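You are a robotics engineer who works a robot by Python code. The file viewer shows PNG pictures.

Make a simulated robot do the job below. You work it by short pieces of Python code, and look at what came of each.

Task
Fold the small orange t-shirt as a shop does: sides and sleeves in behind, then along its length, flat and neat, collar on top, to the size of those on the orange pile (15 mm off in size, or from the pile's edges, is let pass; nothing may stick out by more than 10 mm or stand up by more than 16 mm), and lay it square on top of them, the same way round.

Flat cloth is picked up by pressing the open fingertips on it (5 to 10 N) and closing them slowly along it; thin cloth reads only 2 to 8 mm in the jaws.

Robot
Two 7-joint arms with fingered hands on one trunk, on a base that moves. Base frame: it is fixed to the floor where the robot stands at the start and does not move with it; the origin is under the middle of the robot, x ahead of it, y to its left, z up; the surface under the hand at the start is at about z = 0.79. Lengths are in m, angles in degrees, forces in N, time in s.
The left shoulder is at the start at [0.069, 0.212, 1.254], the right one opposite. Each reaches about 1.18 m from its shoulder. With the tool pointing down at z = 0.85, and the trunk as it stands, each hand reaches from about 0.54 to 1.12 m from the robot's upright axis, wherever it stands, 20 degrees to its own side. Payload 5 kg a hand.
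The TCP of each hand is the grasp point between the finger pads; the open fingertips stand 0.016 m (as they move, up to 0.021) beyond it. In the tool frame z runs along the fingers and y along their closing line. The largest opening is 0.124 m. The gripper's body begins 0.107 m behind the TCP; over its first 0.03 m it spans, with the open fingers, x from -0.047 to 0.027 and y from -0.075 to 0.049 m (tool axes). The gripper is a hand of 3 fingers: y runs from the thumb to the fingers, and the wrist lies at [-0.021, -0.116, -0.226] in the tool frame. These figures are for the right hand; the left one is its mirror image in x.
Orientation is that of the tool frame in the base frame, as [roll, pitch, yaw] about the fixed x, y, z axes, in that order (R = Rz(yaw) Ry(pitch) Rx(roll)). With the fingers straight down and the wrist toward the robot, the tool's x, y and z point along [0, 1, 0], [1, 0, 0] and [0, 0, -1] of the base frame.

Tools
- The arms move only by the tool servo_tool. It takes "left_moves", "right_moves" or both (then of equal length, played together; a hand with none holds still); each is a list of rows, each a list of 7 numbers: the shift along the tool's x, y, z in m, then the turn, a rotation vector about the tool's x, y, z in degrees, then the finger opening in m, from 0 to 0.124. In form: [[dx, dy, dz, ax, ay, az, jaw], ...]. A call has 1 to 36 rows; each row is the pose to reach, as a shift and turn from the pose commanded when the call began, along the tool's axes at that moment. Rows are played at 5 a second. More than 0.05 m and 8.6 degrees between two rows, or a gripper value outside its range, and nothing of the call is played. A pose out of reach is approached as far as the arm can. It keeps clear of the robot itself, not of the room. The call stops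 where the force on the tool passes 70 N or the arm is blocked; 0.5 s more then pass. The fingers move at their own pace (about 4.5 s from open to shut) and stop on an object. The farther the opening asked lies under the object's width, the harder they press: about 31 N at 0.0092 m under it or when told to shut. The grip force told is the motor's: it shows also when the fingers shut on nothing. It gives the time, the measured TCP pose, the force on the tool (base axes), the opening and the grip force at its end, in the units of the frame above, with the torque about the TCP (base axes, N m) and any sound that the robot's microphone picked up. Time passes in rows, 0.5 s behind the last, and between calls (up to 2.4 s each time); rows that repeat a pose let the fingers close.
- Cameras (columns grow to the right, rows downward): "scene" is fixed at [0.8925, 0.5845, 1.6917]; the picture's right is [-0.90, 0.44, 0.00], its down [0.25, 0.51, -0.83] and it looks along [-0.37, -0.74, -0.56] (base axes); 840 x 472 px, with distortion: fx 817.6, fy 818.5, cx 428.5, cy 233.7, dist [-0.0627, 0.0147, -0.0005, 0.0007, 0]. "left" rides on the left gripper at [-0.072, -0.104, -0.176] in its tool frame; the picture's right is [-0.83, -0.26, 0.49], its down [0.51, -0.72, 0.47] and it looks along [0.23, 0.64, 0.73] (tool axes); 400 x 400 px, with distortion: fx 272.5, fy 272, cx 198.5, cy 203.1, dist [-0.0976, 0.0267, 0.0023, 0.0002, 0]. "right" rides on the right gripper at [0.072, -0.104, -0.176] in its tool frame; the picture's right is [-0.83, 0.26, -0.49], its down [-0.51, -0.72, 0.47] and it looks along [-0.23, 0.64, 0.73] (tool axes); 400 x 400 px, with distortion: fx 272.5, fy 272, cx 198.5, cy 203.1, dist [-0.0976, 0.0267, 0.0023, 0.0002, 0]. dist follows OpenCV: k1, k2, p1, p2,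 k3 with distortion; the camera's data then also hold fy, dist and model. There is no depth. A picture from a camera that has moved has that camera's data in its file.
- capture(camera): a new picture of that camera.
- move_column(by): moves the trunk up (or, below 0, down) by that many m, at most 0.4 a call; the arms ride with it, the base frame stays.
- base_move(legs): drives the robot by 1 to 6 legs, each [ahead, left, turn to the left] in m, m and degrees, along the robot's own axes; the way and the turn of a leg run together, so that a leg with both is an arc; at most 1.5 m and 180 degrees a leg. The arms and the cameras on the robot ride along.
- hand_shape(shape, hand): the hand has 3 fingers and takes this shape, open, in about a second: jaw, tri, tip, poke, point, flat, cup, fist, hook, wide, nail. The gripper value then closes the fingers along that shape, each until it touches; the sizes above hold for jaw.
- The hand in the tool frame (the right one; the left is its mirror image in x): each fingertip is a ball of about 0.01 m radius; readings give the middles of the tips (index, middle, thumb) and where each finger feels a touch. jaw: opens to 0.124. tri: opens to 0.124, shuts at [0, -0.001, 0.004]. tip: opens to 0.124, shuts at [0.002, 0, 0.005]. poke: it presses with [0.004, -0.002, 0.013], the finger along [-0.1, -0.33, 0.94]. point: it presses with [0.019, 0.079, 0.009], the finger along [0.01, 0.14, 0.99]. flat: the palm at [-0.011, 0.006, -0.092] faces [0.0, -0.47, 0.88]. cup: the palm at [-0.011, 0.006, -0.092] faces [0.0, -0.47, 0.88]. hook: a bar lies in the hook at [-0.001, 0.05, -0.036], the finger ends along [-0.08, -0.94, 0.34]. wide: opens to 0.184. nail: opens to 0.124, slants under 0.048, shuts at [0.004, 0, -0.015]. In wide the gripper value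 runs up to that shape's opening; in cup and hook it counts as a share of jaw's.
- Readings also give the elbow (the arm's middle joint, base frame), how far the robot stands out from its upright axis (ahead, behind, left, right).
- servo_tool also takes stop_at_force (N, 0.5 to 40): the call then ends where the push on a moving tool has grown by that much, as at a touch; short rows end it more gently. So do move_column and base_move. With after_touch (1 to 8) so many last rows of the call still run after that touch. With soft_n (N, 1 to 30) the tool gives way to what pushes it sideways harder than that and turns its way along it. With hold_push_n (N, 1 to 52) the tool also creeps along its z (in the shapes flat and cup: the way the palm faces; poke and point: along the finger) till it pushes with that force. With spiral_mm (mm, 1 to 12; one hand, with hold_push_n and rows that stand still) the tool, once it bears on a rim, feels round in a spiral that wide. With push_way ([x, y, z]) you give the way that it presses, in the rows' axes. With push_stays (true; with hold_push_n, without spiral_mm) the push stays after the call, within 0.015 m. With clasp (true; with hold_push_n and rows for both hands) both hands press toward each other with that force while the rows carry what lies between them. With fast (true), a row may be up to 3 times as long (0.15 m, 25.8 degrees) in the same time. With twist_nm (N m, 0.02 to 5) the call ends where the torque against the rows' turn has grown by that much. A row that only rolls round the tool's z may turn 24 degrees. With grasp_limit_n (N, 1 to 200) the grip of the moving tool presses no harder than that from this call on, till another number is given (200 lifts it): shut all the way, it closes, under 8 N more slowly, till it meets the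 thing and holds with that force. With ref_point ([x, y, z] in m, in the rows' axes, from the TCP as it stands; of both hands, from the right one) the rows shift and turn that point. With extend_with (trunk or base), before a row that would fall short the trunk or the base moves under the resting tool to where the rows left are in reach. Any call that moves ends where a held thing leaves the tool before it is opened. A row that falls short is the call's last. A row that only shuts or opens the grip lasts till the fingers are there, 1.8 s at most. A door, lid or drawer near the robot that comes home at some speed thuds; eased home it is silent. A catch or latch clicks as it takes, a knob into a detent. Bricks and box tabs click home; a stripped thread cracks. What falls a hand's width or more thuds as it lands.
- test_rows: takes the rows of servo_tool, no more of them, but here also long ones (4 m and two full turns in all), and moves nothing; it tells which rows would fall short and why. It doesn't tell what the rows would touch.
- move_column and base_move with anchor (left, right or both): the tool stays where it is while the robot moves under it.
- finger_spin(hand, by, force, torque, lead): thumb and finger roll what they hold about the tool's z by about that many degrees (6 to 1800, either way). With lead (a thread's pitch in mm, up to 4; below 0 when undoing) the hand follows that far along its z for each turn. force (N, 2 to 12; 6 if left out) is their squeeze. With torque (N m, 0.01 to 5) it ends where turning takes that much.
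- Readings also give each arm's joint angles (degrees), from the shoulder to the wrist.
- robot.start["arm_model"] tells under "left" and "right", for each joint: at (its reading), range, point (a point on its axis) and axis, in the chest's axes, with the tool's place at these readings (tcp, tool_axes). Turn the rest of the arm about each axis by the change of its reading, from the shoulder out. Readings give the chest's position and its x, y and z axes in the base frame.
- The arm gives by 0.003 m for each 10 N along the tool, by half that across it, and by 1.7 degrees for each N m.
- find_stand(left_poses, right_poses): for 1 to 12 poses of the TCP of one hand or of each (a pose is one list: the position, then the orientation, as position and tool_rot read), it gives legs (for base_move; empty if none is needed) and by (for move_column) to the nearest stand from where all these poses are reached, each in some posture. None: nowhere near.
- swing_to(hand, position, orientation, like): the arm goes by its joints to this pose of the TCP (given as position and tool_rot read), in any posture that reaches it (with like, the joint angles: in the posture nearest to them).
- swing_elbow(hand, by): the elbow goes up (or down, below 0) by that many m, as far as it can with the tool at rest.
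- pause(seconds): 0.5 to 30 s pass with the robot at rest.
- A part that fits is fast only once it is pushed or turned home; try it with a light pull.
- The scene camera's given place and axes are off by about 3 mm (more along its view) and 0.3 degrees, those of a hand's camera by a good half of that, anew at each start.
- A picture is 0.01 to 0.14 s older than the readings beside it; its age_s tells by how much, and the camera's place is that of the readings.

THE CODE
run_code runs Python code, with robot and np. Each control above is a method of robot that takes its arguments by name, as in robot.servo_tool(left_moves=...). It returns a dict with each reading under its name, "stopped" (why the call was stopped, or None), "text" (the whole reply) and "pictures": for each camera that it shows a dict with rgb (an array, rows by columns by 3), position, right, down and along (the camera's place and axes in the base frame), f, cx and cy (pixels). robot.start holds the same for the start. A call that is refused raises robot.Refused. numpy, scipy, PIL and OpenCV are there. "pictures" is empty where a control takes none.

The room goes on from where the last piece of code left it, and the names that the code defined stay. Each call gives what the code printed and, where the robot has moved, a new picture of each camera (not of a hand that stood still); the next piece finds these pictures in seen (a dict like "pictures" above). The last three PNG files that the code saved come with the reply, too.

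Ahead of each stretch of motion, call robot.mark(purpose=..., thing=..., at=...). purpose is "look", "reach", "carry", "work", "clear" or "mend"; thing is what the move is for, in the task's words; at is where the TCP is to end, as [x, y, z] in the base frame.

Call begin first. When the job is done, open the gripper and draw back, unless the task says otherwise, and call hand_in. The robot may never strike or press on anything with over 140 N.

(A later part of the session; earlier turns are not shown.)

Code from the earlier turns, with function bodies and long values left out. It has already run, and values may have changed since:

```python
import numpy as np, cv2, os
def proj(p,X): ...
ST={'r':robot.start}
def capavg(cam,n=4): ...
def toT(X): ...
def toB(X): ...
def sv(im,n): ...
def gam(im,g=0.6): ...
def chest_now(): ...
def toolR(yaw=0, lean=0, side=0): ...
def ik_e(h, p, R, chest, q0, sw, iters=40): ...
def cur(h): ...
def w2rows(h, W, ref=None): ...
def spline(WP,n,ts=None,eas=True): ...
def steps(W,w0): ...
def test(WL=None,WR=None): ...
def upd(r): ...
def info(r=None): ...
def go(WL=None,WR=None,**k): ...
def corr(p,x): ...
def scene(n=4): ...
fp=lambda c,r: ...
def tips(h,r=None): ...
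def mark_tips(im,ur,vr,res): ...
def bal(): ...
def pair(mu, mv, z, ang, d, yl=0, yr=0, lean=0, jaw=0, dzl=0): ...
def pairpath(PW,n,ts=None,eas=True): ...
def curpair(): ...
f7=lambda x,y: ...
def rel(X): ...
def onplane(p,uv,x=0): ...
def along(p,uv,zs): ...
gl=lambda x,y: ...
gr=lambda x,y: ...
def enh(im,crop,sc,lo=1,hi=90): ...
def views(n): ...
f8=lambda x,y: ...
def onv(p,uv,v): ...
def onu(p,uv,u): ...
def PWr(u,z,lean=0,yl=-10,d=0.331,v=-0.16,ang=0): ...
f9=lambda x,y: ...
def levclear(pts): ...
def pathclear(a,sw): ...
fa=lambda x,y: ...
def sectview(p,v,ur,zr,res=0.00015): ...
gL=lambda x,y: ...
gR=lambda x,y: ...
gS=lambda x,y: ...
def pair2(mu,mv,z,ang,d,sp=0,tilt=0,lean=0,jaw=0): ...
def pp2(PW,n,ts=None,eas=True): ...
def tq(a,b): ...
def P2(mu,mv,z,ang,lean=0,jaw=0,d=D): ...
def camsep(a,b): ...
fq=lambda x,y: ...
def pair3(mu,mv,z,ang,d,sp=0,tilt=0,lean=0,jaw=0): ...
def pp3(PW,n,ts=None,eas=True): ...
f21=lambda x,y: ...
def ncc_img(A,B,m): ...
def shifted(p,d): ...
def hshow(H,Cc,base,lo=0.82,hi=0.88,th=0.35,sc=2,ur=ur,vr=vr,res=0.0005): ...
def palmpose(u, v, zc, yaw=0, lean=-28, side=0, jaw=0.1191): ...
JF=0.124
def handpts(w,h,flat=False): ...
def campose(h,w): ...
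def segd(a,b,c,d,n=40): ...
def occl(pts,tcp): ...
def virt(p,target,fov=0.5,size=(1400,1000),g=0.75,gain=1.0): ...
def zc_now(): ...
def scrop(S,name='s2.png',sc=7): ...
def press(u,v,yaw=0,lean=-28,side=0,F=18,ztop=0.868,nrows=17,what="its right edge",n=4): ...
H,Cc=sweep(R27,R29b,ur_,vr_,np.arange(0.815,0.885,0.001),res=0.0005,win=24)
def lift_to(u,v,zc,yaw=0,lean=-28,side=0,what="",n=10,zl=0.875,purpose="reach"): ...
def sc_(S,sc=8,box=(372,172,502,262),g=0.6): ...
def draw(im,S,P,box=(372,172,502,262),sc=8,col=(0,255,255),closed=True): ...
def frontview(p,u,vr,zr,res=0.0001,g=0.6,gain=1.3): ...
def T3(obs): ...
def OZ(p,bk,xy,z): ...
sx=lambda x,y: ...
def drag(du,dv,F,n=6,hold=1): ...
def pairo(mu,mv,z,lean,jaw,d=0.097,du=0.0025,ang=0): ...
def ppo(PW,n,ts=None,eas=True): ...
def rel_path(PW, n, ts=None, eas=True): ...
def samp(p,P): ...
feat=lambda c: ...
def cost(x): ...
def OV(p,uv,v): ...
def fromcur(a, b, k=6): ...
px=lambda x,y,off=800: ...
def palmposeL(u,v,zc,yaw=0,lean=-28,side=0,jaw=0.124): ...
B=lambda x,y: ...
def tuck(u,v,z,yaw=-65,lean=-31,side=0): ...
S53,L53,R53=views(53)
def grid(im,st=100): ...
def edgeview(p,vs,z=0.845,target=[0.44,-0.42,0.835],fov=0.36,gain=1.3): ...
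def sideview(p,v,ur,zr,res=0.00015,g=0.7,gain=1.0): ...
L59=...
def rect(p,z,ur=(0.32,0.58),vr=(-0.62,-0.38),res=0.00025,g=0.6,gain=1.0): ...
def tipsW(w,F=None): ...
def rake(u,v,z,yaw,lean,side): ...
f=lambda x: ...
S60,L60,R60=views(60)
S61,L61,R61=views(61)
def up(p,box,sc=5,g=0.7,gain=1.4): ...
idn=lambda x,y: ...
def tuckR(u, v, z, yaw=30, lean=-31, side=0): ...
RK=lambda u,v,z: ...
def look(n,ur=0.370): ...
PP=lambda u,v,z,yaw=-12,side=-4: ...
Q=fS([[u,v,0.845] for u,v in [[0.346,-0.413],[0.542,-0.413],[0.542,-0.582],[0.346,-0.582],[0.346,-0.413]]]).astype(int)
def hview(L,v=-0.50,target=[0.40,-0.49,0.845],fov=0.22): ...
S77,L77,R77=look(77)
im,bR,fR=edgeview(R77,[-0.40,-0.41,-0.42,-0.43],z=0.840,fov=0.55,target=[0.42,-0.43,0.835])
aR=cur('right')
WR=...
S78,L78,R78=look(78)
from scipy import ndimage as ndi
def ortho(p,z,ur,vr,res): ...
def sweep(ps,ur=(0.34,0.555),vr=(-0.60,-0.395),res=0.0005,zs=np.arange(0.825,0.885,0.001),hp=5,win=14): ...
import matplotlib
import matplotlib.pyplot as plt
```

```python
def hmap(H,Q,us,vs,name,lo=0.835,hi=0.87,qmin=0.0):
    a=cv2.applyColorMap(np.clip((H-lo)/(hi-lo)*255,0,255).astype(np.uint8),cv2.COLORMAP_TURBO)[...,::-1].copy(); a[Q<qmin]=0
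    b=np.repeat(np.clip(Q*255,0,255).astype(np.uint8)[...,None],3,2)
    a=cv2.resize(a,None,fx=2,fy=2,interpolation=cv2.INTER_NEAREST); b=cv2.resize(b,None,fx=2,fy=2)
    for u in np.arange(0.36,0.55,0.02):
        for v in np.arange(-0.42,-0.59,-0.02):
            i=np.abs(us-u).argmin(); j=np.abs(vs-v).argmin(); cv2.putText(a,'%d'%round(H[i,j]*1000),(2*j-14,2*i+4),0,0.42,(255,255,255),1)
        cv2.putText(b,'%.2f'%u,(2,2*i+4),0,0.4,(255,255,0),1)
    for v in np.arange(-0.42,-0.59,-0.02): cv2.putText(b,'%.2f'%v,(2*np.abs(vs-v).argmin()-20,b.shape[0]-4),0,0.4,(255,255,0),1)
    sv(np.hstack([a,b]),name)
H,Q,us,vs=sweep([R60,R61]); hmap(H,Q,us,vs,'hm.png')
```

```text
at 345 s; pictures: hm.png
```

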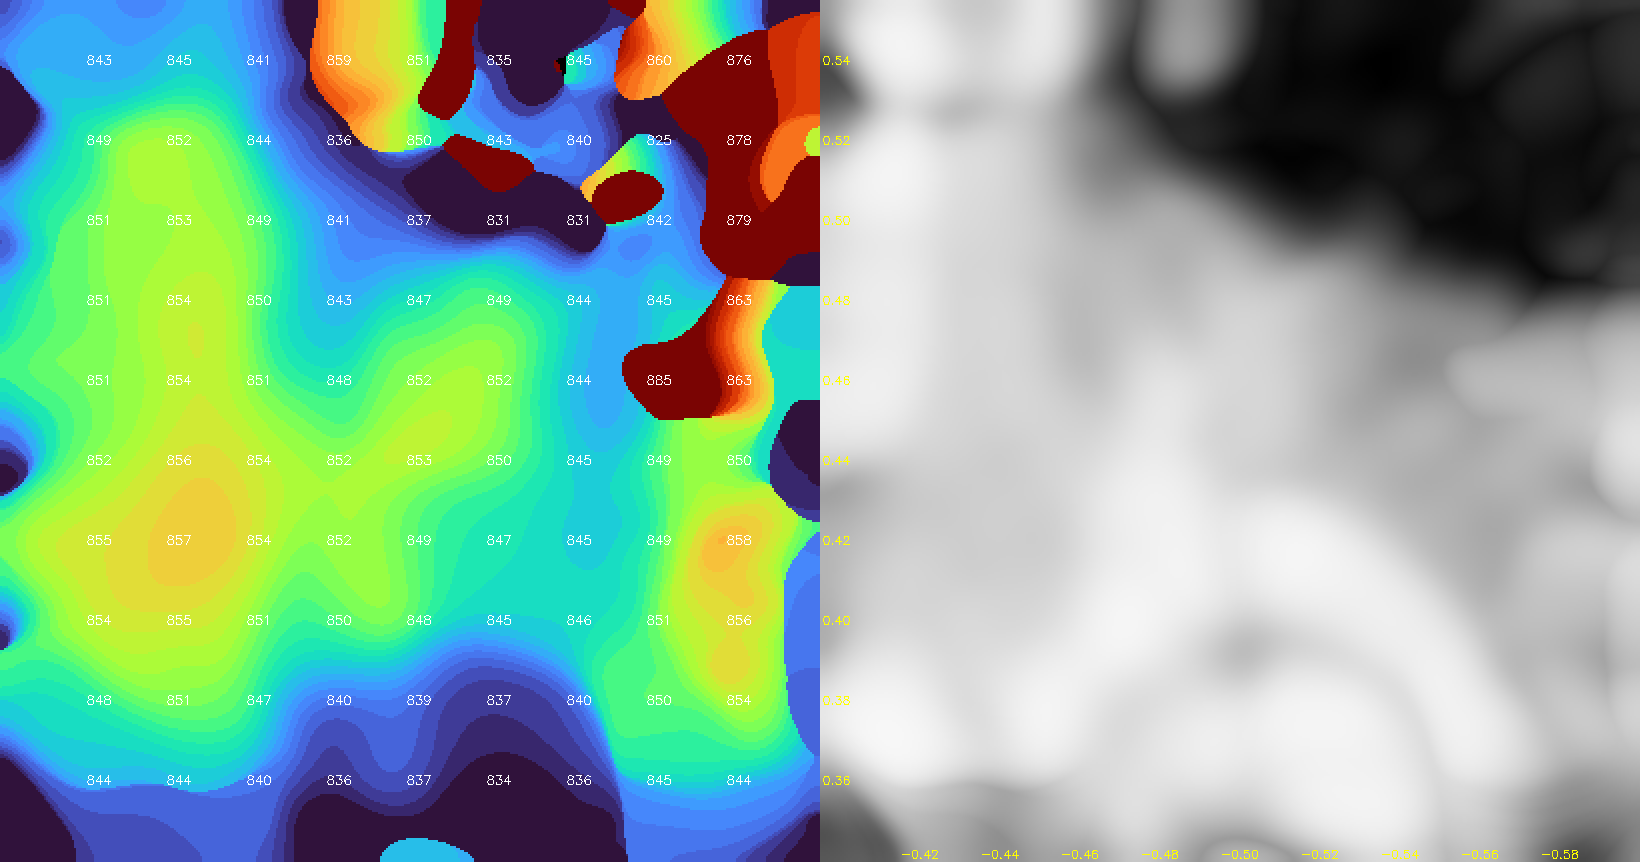

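```python
aR=cur('right'); aR[6]=JF
b=aR.copy(); b[0]+=0.0; b[1]-=0.042
WR=spline([aR,b],5)
robot.mark(purpose="look", thing="orange t-shirt: its flatness", at=toB(b[:3]).tolist())
go(WR=WR)
R79=capavg('right',8); R78b=R78
H,Q,us,vs=sweep([R78,R79],win=11); hmap(H,Q,us,vs,'hm.png',qmin=0.3)
sv(rect(R79,0.843,res=0.00022,ur=(0.32,0.58),g=0.7,gain=1.3),'r.png'); print(toT(R79['position']))
```

```text
clock: 346.6
left_force: [-0.8, -0.7, 0.2]
left_ft_torque: [0.12, -0.08, 0.13]
left_opening: 0.0
left_gripper_force: 0.1
left_fingertips: [[-0.0166, 0.1184, -0.0303], [0.0148, 0.1312, -0.0238], [-0.051, 0.0694, -0.0575]]
left_joint angles: [62.9, 23.4, -98.4, 100.4, -0.8, -10.8, 49.4]
right_force: [0.2, 0.1, 0.4]
right_ft_torque: [0.0, 0.02, 0.02]
right_opening: 0.0
right_gripper_force: 0.0
right_fingertips: [[0.0155, 0.1165, -0.0273], [-0.0155, 0.1309, -0.0238], [0.0514, 0.0694, -0.0594]]
right_joint angles: [16.9, 62.6, 0.6, 110.5, 53.3, -103.8, 32.9]
stops so far: 1
left pose [0.3793, -0.283, 0.7656, -65.9202, -30.9998, 0.2333, 0.0] elbow [0.17  0.32  1.036] swivel -16
right pose [0.461, -0.558, 0.9475, -12.6331, 31.684, -12.4842, 0.0] elbow [ 0.093 -0.725  1.125] swivel -24
[ 0.47789147 -0.45027239  1.1357    ]
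at 347 s; pictures: scene, right, hm.png, r.png
```

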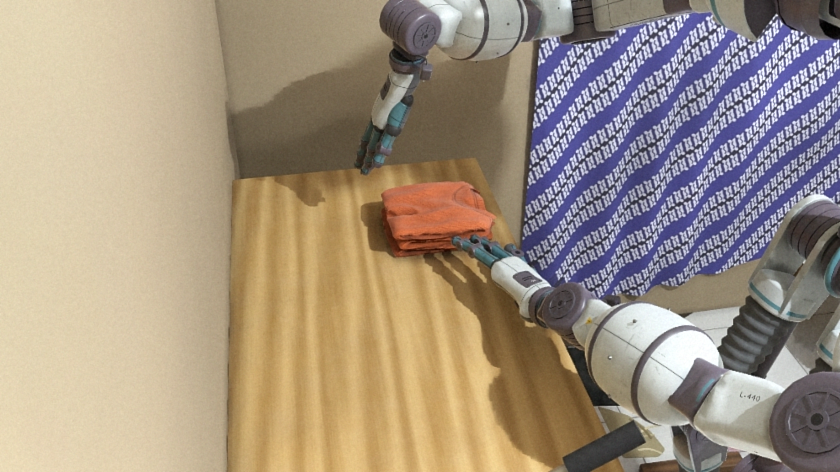

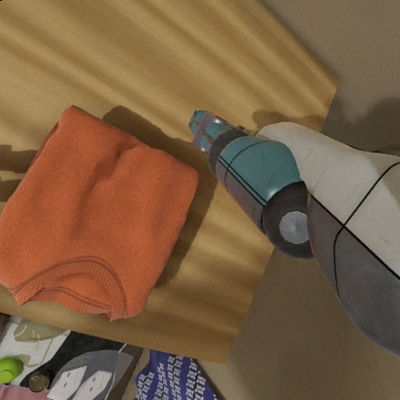

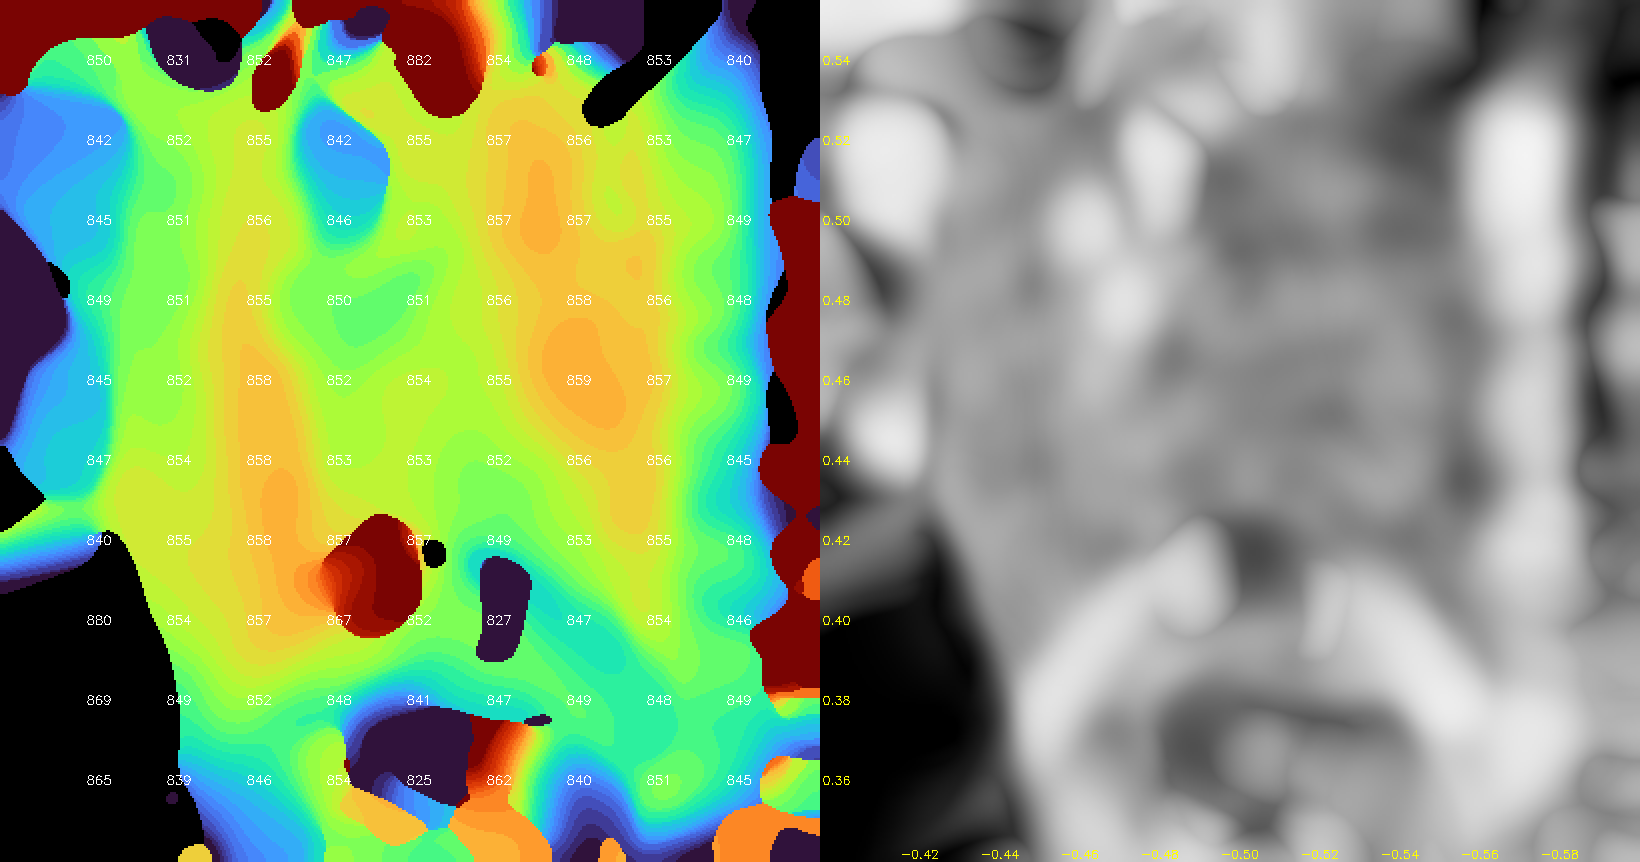

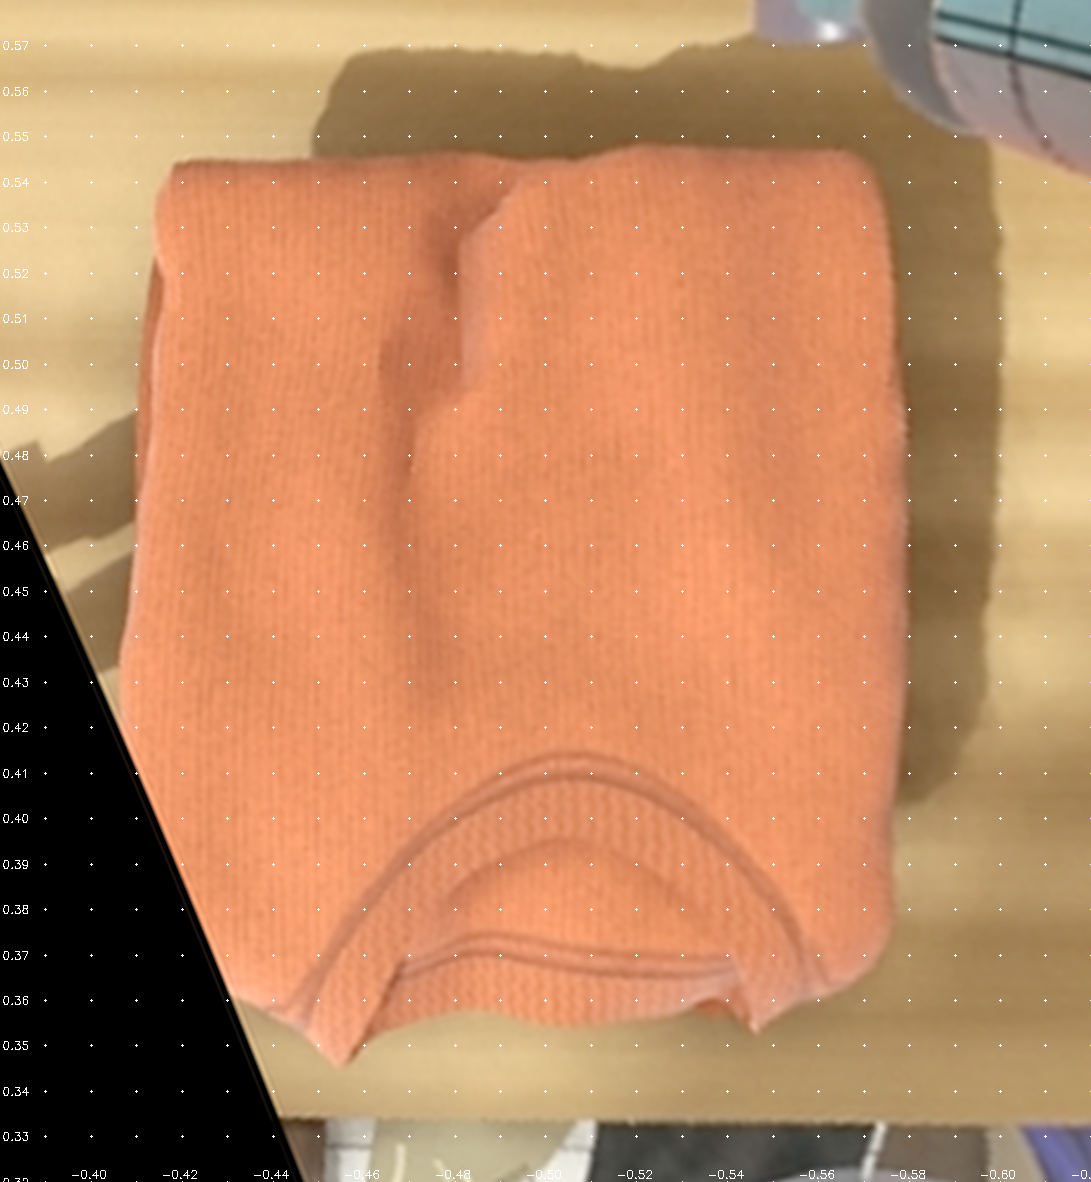

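```python
def shifted(p,du):
    q=dict(p); q['position']=np.array(p['position'])+toB([du,0,0])-toB([0,0,0]); return q
best=None
for du in (-0.002,-0.0016,-0.0013,-0.001,-0.0006):
    H,Q,us,vs=sweep([R78,shifted(R79,du)],win=10,zs=np.arange(0.832,0.876,0.001))
    m=(us[:,None]>0.37)&(us[:,None]<0.535)&(vs[None]<-0.44)&(vs[None]>-0.57); print(du,Q[m].mean().round(3),np.percentile(H[m],[5,50,95,99.5]).round(4))
    if best is None or Q[m].mean()>best[0]: best=(Q[m].mean(),du,H,Q)
_,du,H,Q=best; hmap(H,Q,us,vs,'hm.png',qmin=0.35)
Ht,Qt,ut,vt=sweep([R78,shifted(R79,du)],ur=(0.58,0.66),vr=(-0.46,-0.38),zs=np.arange(0.77,0.81,0.001),win=25)
print('table',np.percentile(Ht,[10,50,90]),Qt.mean())
Ht,Qt,ut,vt=sweep([R78,shifted(R79,du)],ur=(0.34,0.42),vr=(-0.72,-0.66),zs=np.arange(0.77,0.81,0.001),win=25)
print('table',np.percentile(Ht,[10,50,90]),Qt.mean())
```

```text
-0.002 0.665 [0.844 0.854 0.859 0.876]
-0.0016 0.771 [0.846 0.854 0.859 0.866]
-0.0013 0.821 [0.846 0.854 0.858 0.859]
-0.001 0.833 [0.847 0.854 0.858 0.859]
-0.0006 0.785 [0.847 0.854 0.858 0.859]
table [0.789 0.793 0.794] 0.8413103
table [0.779 0.788 0.81 ] 0.68469477
at 347 s; pictures: hm.png
```

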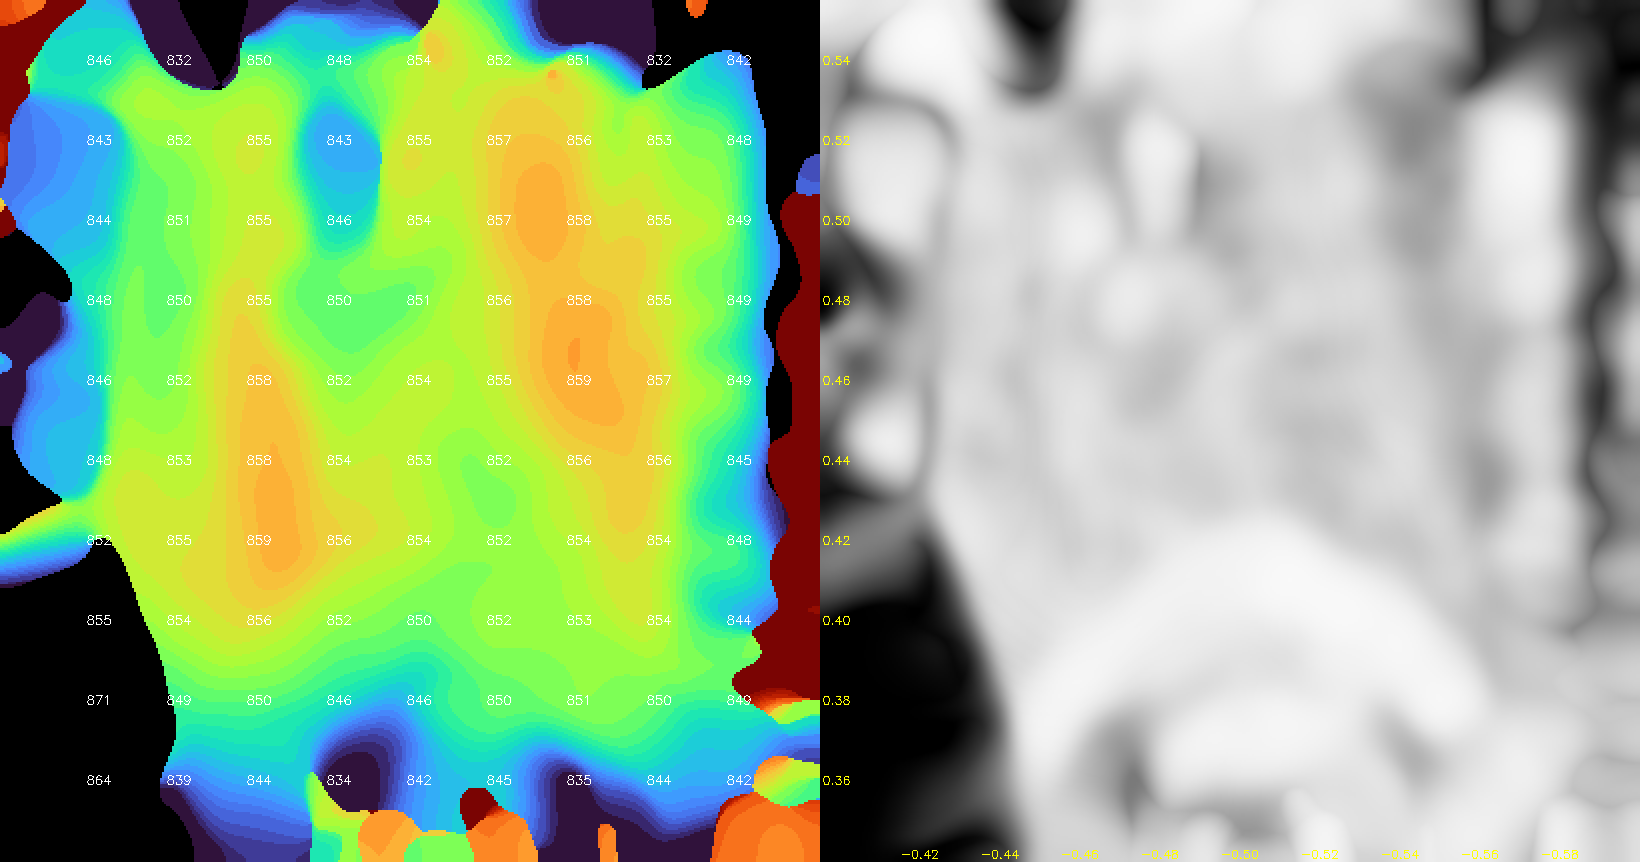

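```python
aL=cur('left'); aL[6]=JF; aR=cur('right'); aR[6]=JF
eR=np.array([0.385,-0.625,1.03,8,18,12,JF]); eL=np.array([0.315,-0.20,0.985,-52,-5,0,JF])
WR=spline([aR,[0.435,-0.595,0.995,-3,26,-1,JF],eR],14)
WL=spline([aL,[0.362,-0.255,0.81,-63,-28,0,JF],[0.335,-0.22,0.91,-57,-15,0,JF],eL],14,ts=[0,1,2,3])
print(steps(WL,aL),steps(WR,aR),tq(WL,WR),camsep(WL,WR),pathclear(WL,-16),pathclear(WL,0))
for sw in (-40,-24,-10):
    q,err,mg,pts=ik_e('right',toB(eR[:3]),toolR(*eR[3:6]),chest_now(),ST['r']['right_joint angles'],sw); print(sw,toT(pts[3]).round(3),round(mg.min()))
for sw in (-30,-16,0):
    q,err,mg,pts=ik_e('left',toB(eL[:3]),toolR(*eL[3:6]),chest_now(),ST['r']['left_joint angles'],sw); print(sw,toT(pts[3]).round(3),round(mg.min()))
print(handpts(eR,'right',True).round(3).tolist()); print(handpts(eL,'left',True).round(3).tolist())
# curtain's distance from earlier left-camera pictures
print(OZ(L53,idn,(272,292),0.0))
sv(np.hstack([cv2.resize(gam(p['rgb'],0.8),None,fx=2,fy=2) for p in (L59,R60)]),'h.png')
```

```text
(np.float64(0.0325), np.float64(4.5)) (np.float64(0.0114), np.float64(2.6)) ['every row is in reach'] 0.48133445666321456 ([106, 103, 111], 13) ([64, 98, 147], 13)
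-40 [-0.042 -0.71   1.068] 15
-24 [-0.072 -0.757  1.154] 28
-10 [-0.082 -0.784  1.24 ] 22
-30 [0.186 0.338 1.068] 11
-16 [0.229 0.36  1.153] 11
0 [0.27  0.358 1.259] 11
[[0.34, -0.597, 1.24], [0.351, -0.698, 1.272], [0.421, -0.643, 1.132], [0.381, -0.653, 1.166], [0.502, -0.599, 1.022], [0.515, -0.627, 1.007], [0.463, -0.571, 1.073]]
[[0.185, -0.151, 1.151], [0.248, -0.08, 1.2], [0.309, -0.192, 1.095], [0.277, -0.152, 1.11], [0.372, -0.299, 1.022], [0.406, -0.291, 1.017], [0.309, -0.283, 1.048]]
[ 0.8434 -1.0398  0.    ]
at 347 s; pictures: scene, h.png
```

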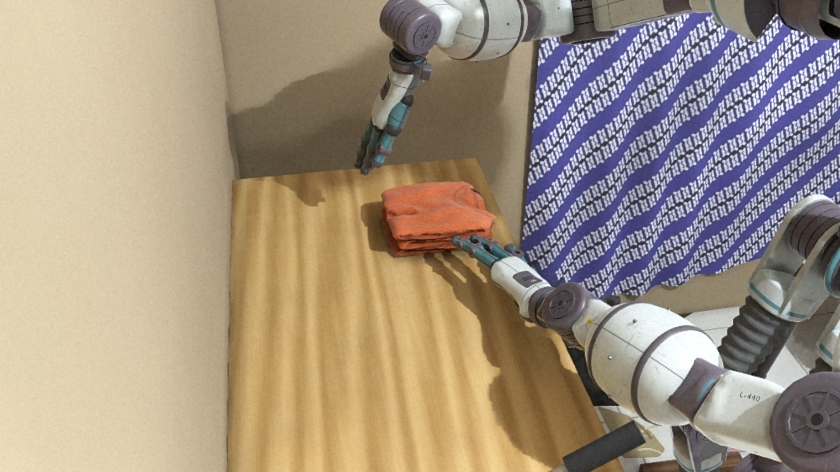

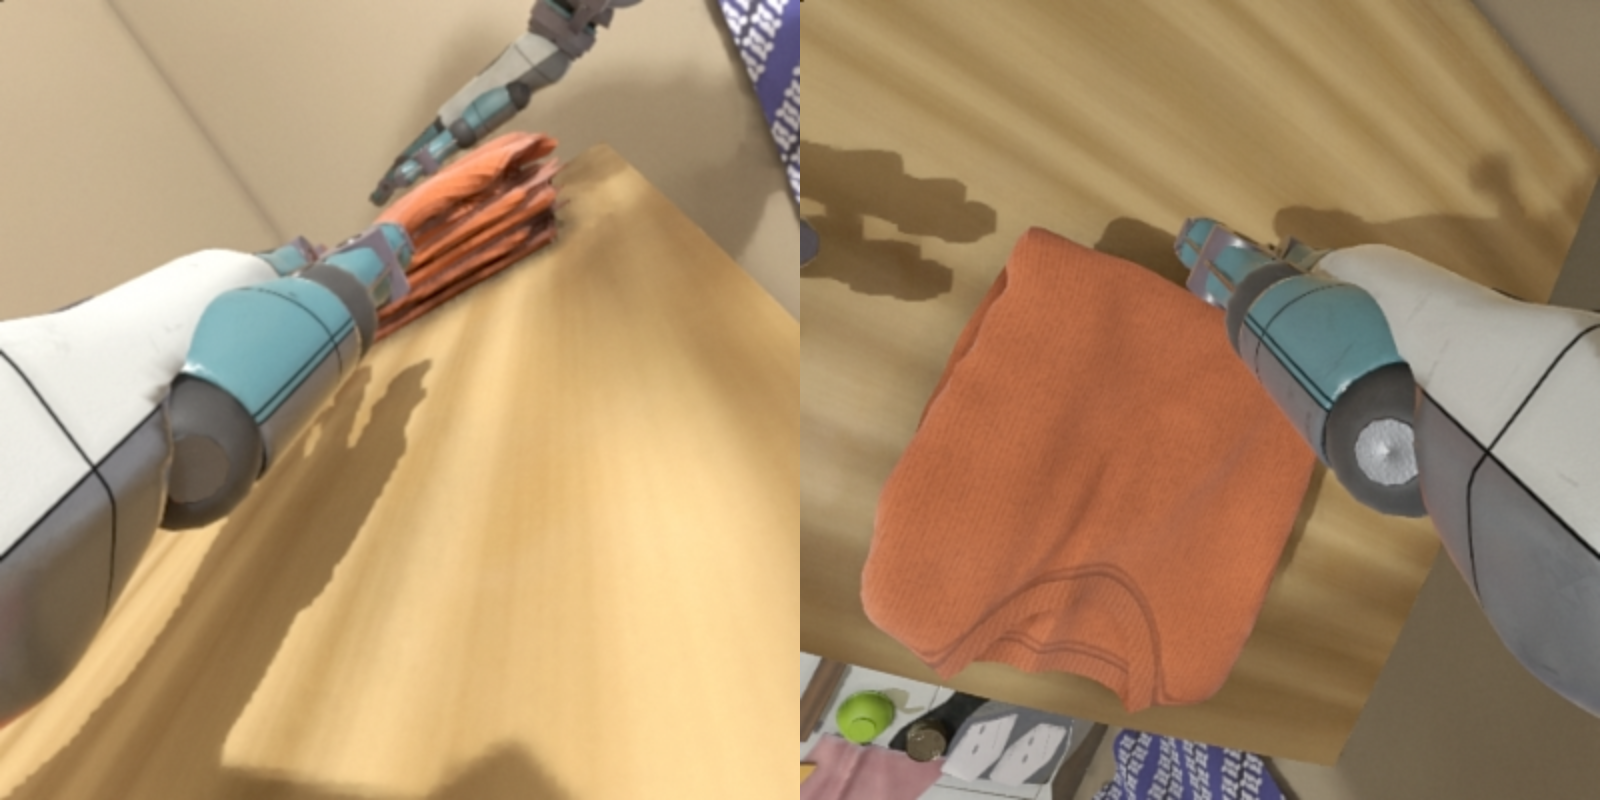

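```python
print(np.round(WL,3)); print(np.round(WR,3))
print(cur('left') if True else None)
print(cur('right'))
```

```text
[[ 3.7800e-01 -2.8000e-01  7.6800e-01 -6.5709e+01 -3.0934e+01  1.8800e-01
   1.2400e-01]
 [ 3.7500e-01 -2.7500e-01  7.7400e-01 -6.5341e+01 -3.0665e+01  1.3200e-01
   1.2400e-01]
 [ 3.7200e-01 -2.7000e-01  7.8200e-01 -6.4783e+01 -3.0114e+01  7.3000e-02
   1.2400e-01]
 [ 3.6800e-01 -2.6300e-01  7.9400e-01 -6.4030e+01 -2.9256e+01  2.4000e-02
   1.2400e-01]
 [ 3.6300e-01 -2.5600e-01  8.0800e-01 -6.3106e+01 -2.8131e+01  0.0000e+00
   1.2400e-01]
 [ 3.5600e-01 -2.4700e-01  8.2900e-01 -6.1862e+01 -2.6011e+01  0.0000e+00
   1.2400e-01]
 [ 3.4900e-01 -2.3700e-01  8.5700e-01 -6.0191e+01 -2.2304e+01  0.0000e+00
   1.2400e-01]
 [ 3.4100e-01 -2.2700e-01  8.8700e-01 -5.8411e+01 -1.8138e+01  0.0000e+00
   1.2400e-01]
 [ 3.3400e-01 -2.1900e-01  9.1200e-01 -5.6853e+01 -1.4696e+01  0.0000e+00
   1.2400e-01]
 [ 3.2900e-01 -2.1300e-01  9.3300e-01 -5.5537e+01 -1.1989e+01  0.0000e+00
   1.2400e-01]
 [ 3.2400e-01 -2.0800e-01  9.5100e-01 -5.4373e+01 -9.6350e+00  0.0000e+00
   1.2400e-01]
 [ 3.2000e-01 -2.0500e-01  9.6500e-01 -5.3385e+01 -7.6730e+00  0.0000e+00
   1.2400e-01]
 [ 3.1700e-01 -2.0200e-01  9.7700e-01 -5.2590e+01 -6.1240e+00  0.0000e+00
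   1.2400e-01]
 [ 3.1500e-01 -2.0000e-01  9.8500e-01 -5.2000e+01 -5.0000e+00  0.0000e+00
   1.2400e-01]]
[[  0.46   -0.561   0.952 -11.858  31.285 -11.556   0.124]
 [  0.458  -0.566   0.958 -10.831  30.735 -10.326   0.124]
 [  0.455  -0.571   0.965  -9.58   30.037  -8.832   0.124]
 [  0.451  -0.577   0.972  -8.136  29.199  -7.11    0.124]
 [  0.446  -0.583   0.98   -6.533  28.232  -5.2     0.124]
 [  0.441  -0.589   0.988  -4.808  27.157  -3.148   0.124]
 [  0.435  -0.595   0.995  -3.     26.     -1.      0.124]
 [  0.428  -0.601   1.002  -1.149  24.77    1.195   0.124]
 [  0.421  -0.606   1.009   0.702  23.482   3.387   0.124]
 [  0.413  -0.611   1.015   2.5    22.185   5.513   0.124]
 [  0.405  -0.616   1.02    4.189  20.93    7.508   0.124]
 [  0.397  -0.62    1.024   5.709  19.776   9.301   0.124]
 [  0.39   -0.623   1.027   7.     18.78   10.822   0.124]
 [  0.385  -0.625   1.03    8.     18.     12.      0.124]]
[  0.37928398  -0.28302909   0.7656     -65.9201717  -30.99979026
   0.23332634   0.        ]
[  0.46103336  -0.55797329   0.9475     -12.63308823  31.68398477
 -12.48416178   0.        ]
at 347 s; pictures: none, as the robot has not moved
```

```python
r=robot.test_rows(left_moves=w2rows('left',WL,None),right_moves=w2rows('right',WR,None))
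print(r['text'])
```

```text
every row is in reach
left fingertips at the last pose, as now bent (base frame): [[0.279, -0.391, 1.025], [0.312, -0.391, 1.02], [0.227, -0.356, 1.049]]
right fingertips at the last pose, as now bent (base frame): [[0.323, -0.711, 1.022], [0.33, -0.742, 1.008], [0.294, -0.68, 1.073]]
at 347 s; pictures: scene
```

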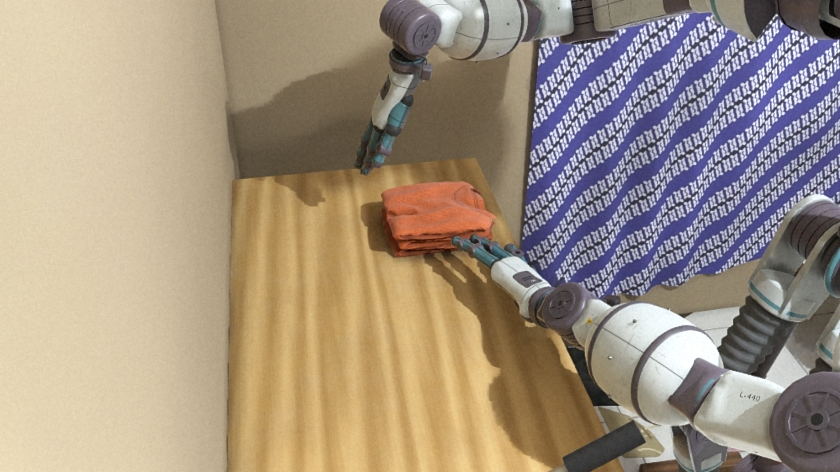

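```python
robot.mark(purpose="clear", thing="orange t-shirt", at=toB(WR[-1][:3]).tolist())
r=go(WL=WL,WR=WR)
print(r['stopped'])
print('R',toT(tips('right')).round(4).tolist()); print('L',toT(tips('left')).round(4).tolist())
```

```text
clock: 350.0
left_force: [0.0, -0.3, 0.1]
left_ft_torque: [0.08, -0.02, 0.02]
left_opening: 0.0
left_gripper_force: 0.1
left_fingertips: [[-0.0166, 0.1184, -0.0303], [0.0148, 0.1312, -0.0238], [-0.051, 0.0694, -0.0575]]
left_joint angles: [95.1, 25.5, -102.8, 132.7, 37.3, -56.9, 57.5]
right_force: [0.6, -0.5, -0.3]
right_ft_torque: [0.11, 0.11, 0.05]
right_opening: 0.0
right_gripper_force: 0.2
right_fingertips: [[0.0155, 0.1165, -0.0273], [-0.0155, 0.1309, -0.0238], [0.0514, 0.0694, -0.0594]]
right_joint angles: [-9.5, 51.3, 47.2, 116.2, 72.6, -98.1, 8.2]
stops so far: 1
left pose [0.3145, -0.1998, 0.985, -52.1084, -4.8, 0.1004, 0.0] elbow [0.271 0.358 1.259] swivel 0
right pose [0.3852, -0.6247, 1.0295, 7.8619, 18.0244, 11.9969, 0.0] elbow [-0.048 -0.718  1.08 ] swivel -38
None
R [[0.5028, -0.5989, 1.0219], [0.5174, -0.6268, 1.0081], [0.4665, -0.5752, 1.0734]]
L [[0.3723, -0.3011, 1.0251], [0.4052, -0.2923, 1.0197], [0.3137, -0.282, 1.048]]
at 350 s; pictures: scene, right, left
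```

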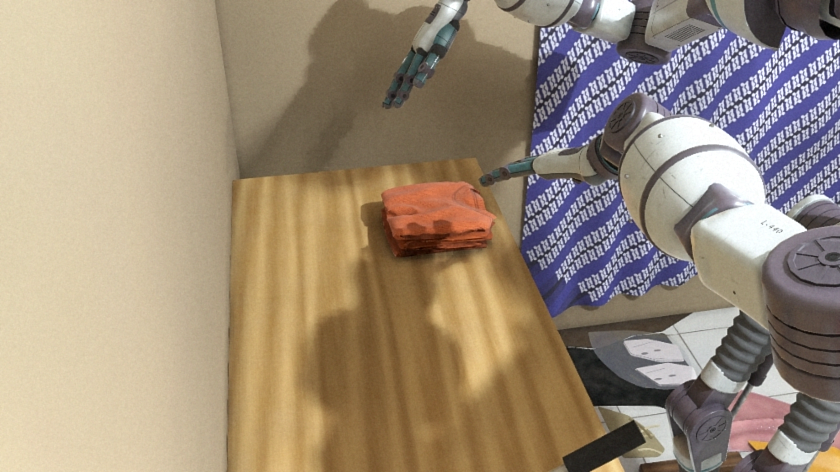

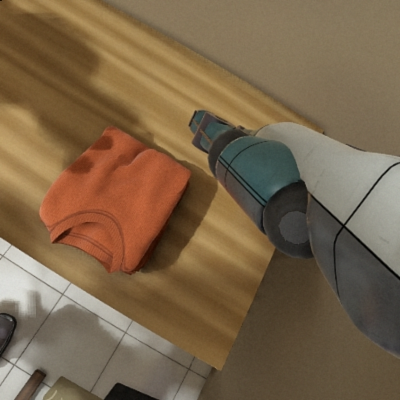

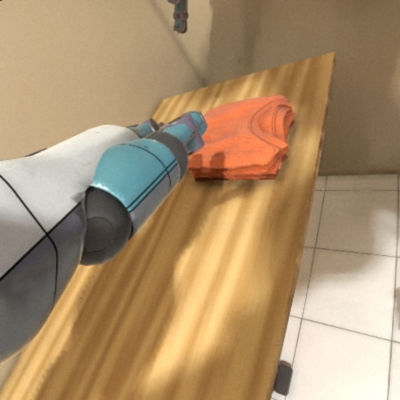

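```python
robot.mark(purpose="clear", thing="orange t-shirt", at=toB(WR[-1][:3]).tolist())
r=upd(robot.hand_shape(shape='jaw',hand='left')); print(r['stopped'], r['left_opening'])
r=upd(robot.hand_shape(shape='jaw',hand='right')); print(r['stopped'], r['right_opening'])
info()
```

```text
None 0.1175
None 0.1162
clock: 352.0
left_force: [0.0, -0.5, 0.3]
left_ft_torque: [0.12, 0.0, 0.02]
left_opening: 0.1152
left_gripper_force: 0.1
left_fingertips: [[-0.0084, 0.0677, 0.005], [0.015, 0.072, 0.0057], [-0.0001, -0.0721, 0.0019]]
left_joint angles: [95.1, 25.5, -102.8, 132.6, 37.3, -56.9, 57.5]
right_force: [0.4, -0.6, -0.1]
right_ft_torque: [0.1, 0.11, 0.06]
right_opening: 0.1162
right_gripper_force: 0.2
right_fingertips: [[0.009, 0.0718, 0.0026], [-0.015, 0.0727, 0.0054], [0.01, -0.0645, 0.0057]]
right_joint angles: [-9.5, 51.3, 47.2, 116.2, 72.6, -98.1, 8.2]
stops so far: 1
left pose [0.3146, -0.2001, 0.9848, -52.1084, -4.8, 0.1004, 0.1152] elbow [0.271 0.357 1.259] swivel 0
right pose [0.385, -0.625, 1.0296, 7.8619, 18.0244, 11.9969, 0.1162] elbow [-0.048 -0.718  1.08 ] swivel -38
at 352 s; pictures: scene, right, left
```

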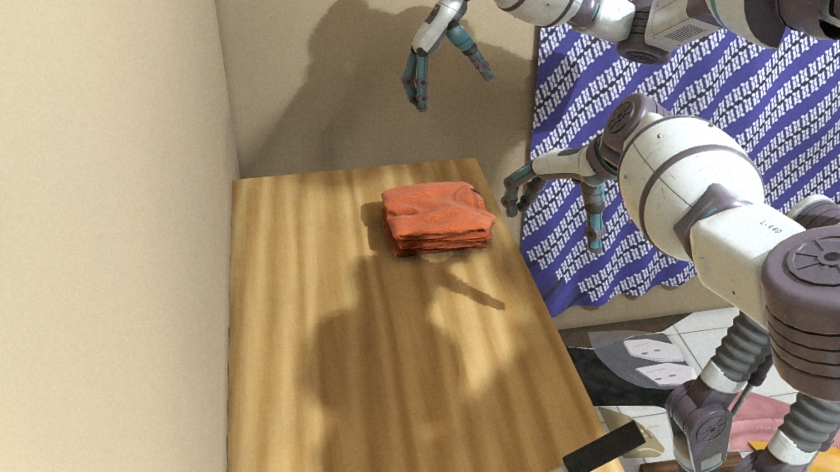

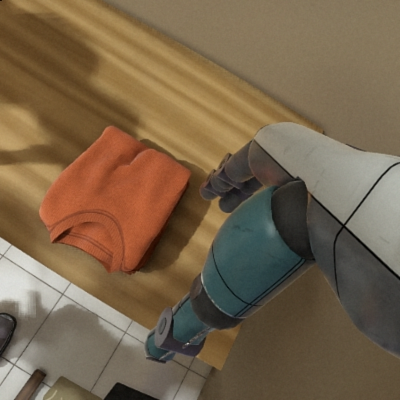

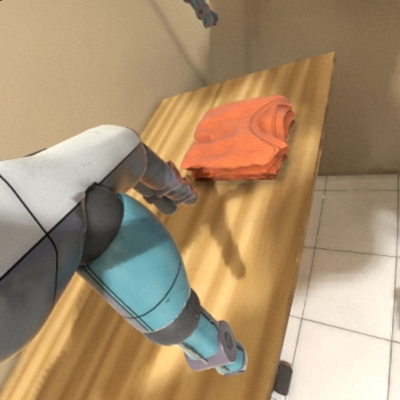

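```python
S,L,R=look('final')
sv(rect(R,0.846),'r.png')
```

```text
R [[0.4511, -0.6064, 1.0067], [0.4527, -0.6293, 0.9991], [0.3216, -0.6227, 1.0462]]
L [[0.3497, -0.2588, 0.9855], [0.3708, -0.2478, 0.9852], [0.2705, -0.1436, 0.9769]]
at 356 s; pictures: h.png, s.png, r.png
```

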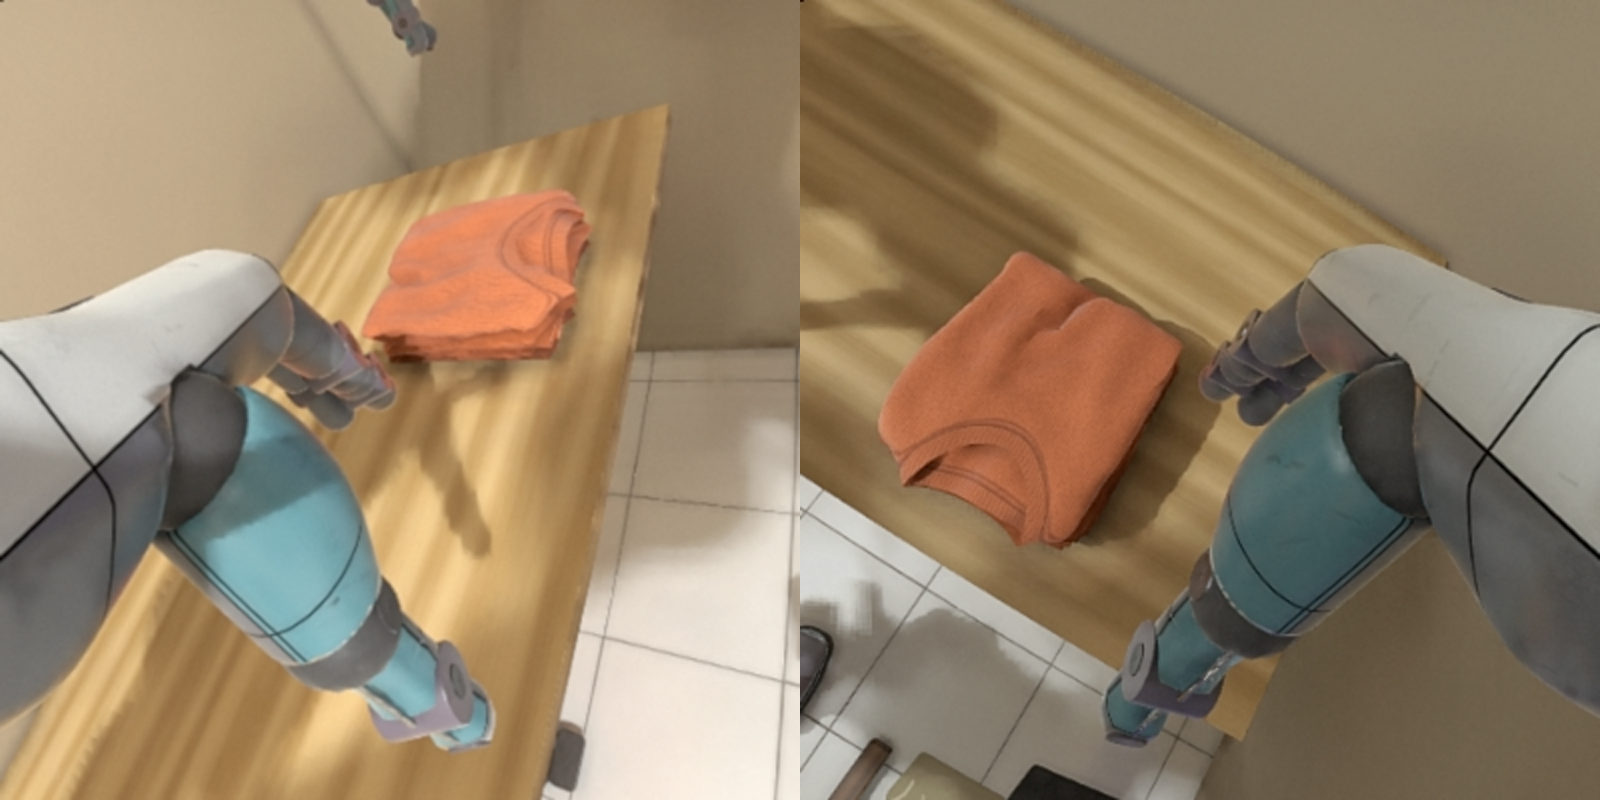

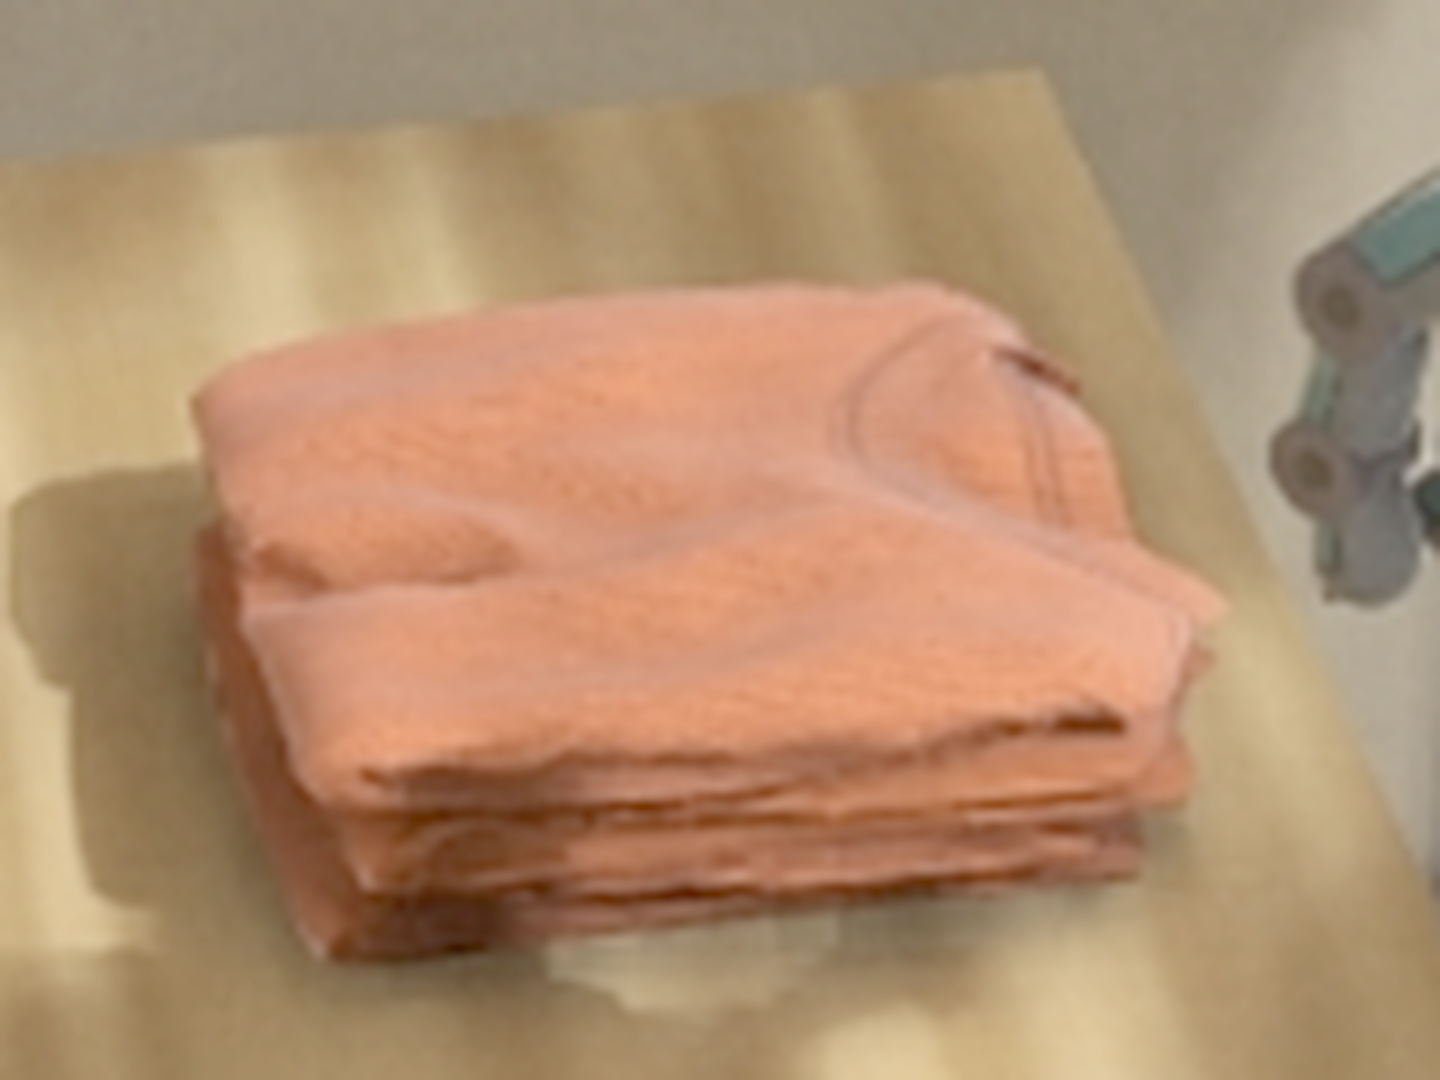

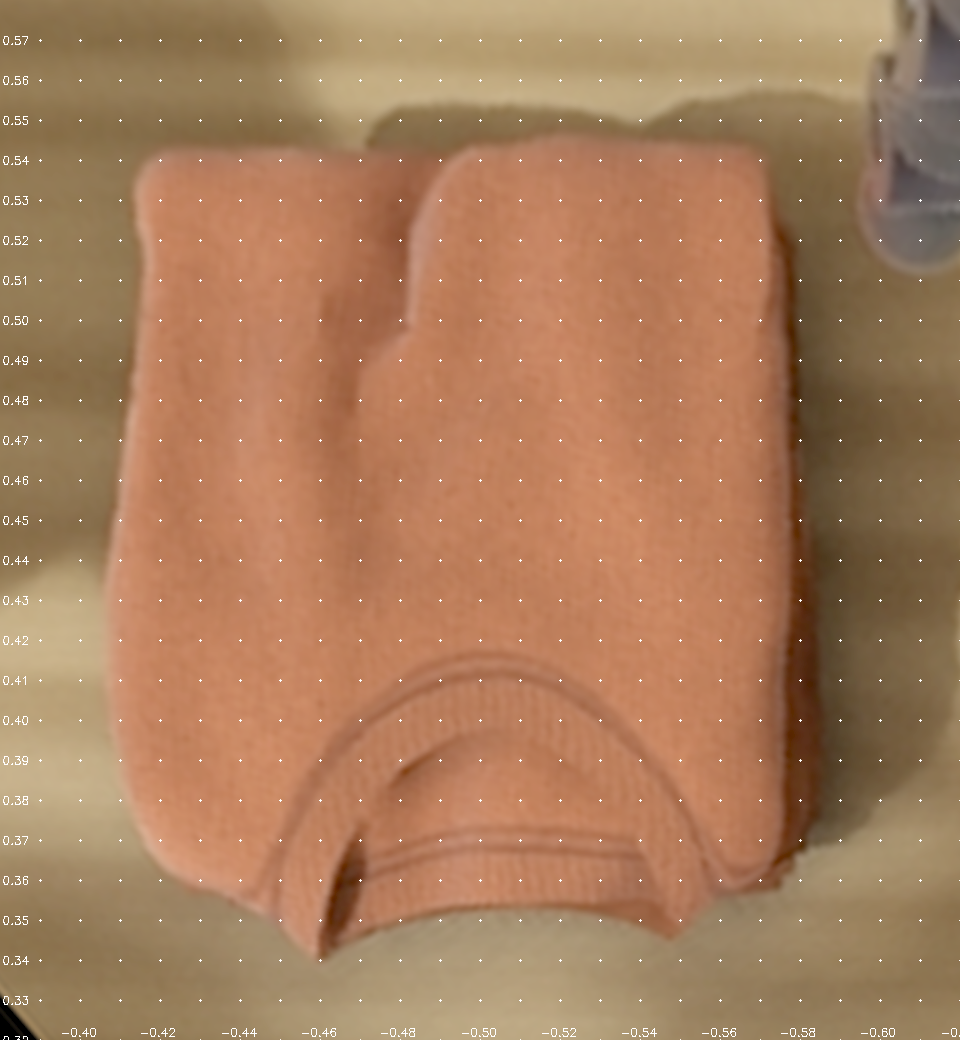

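Request:
hand_in()

```text
Handed in.
```

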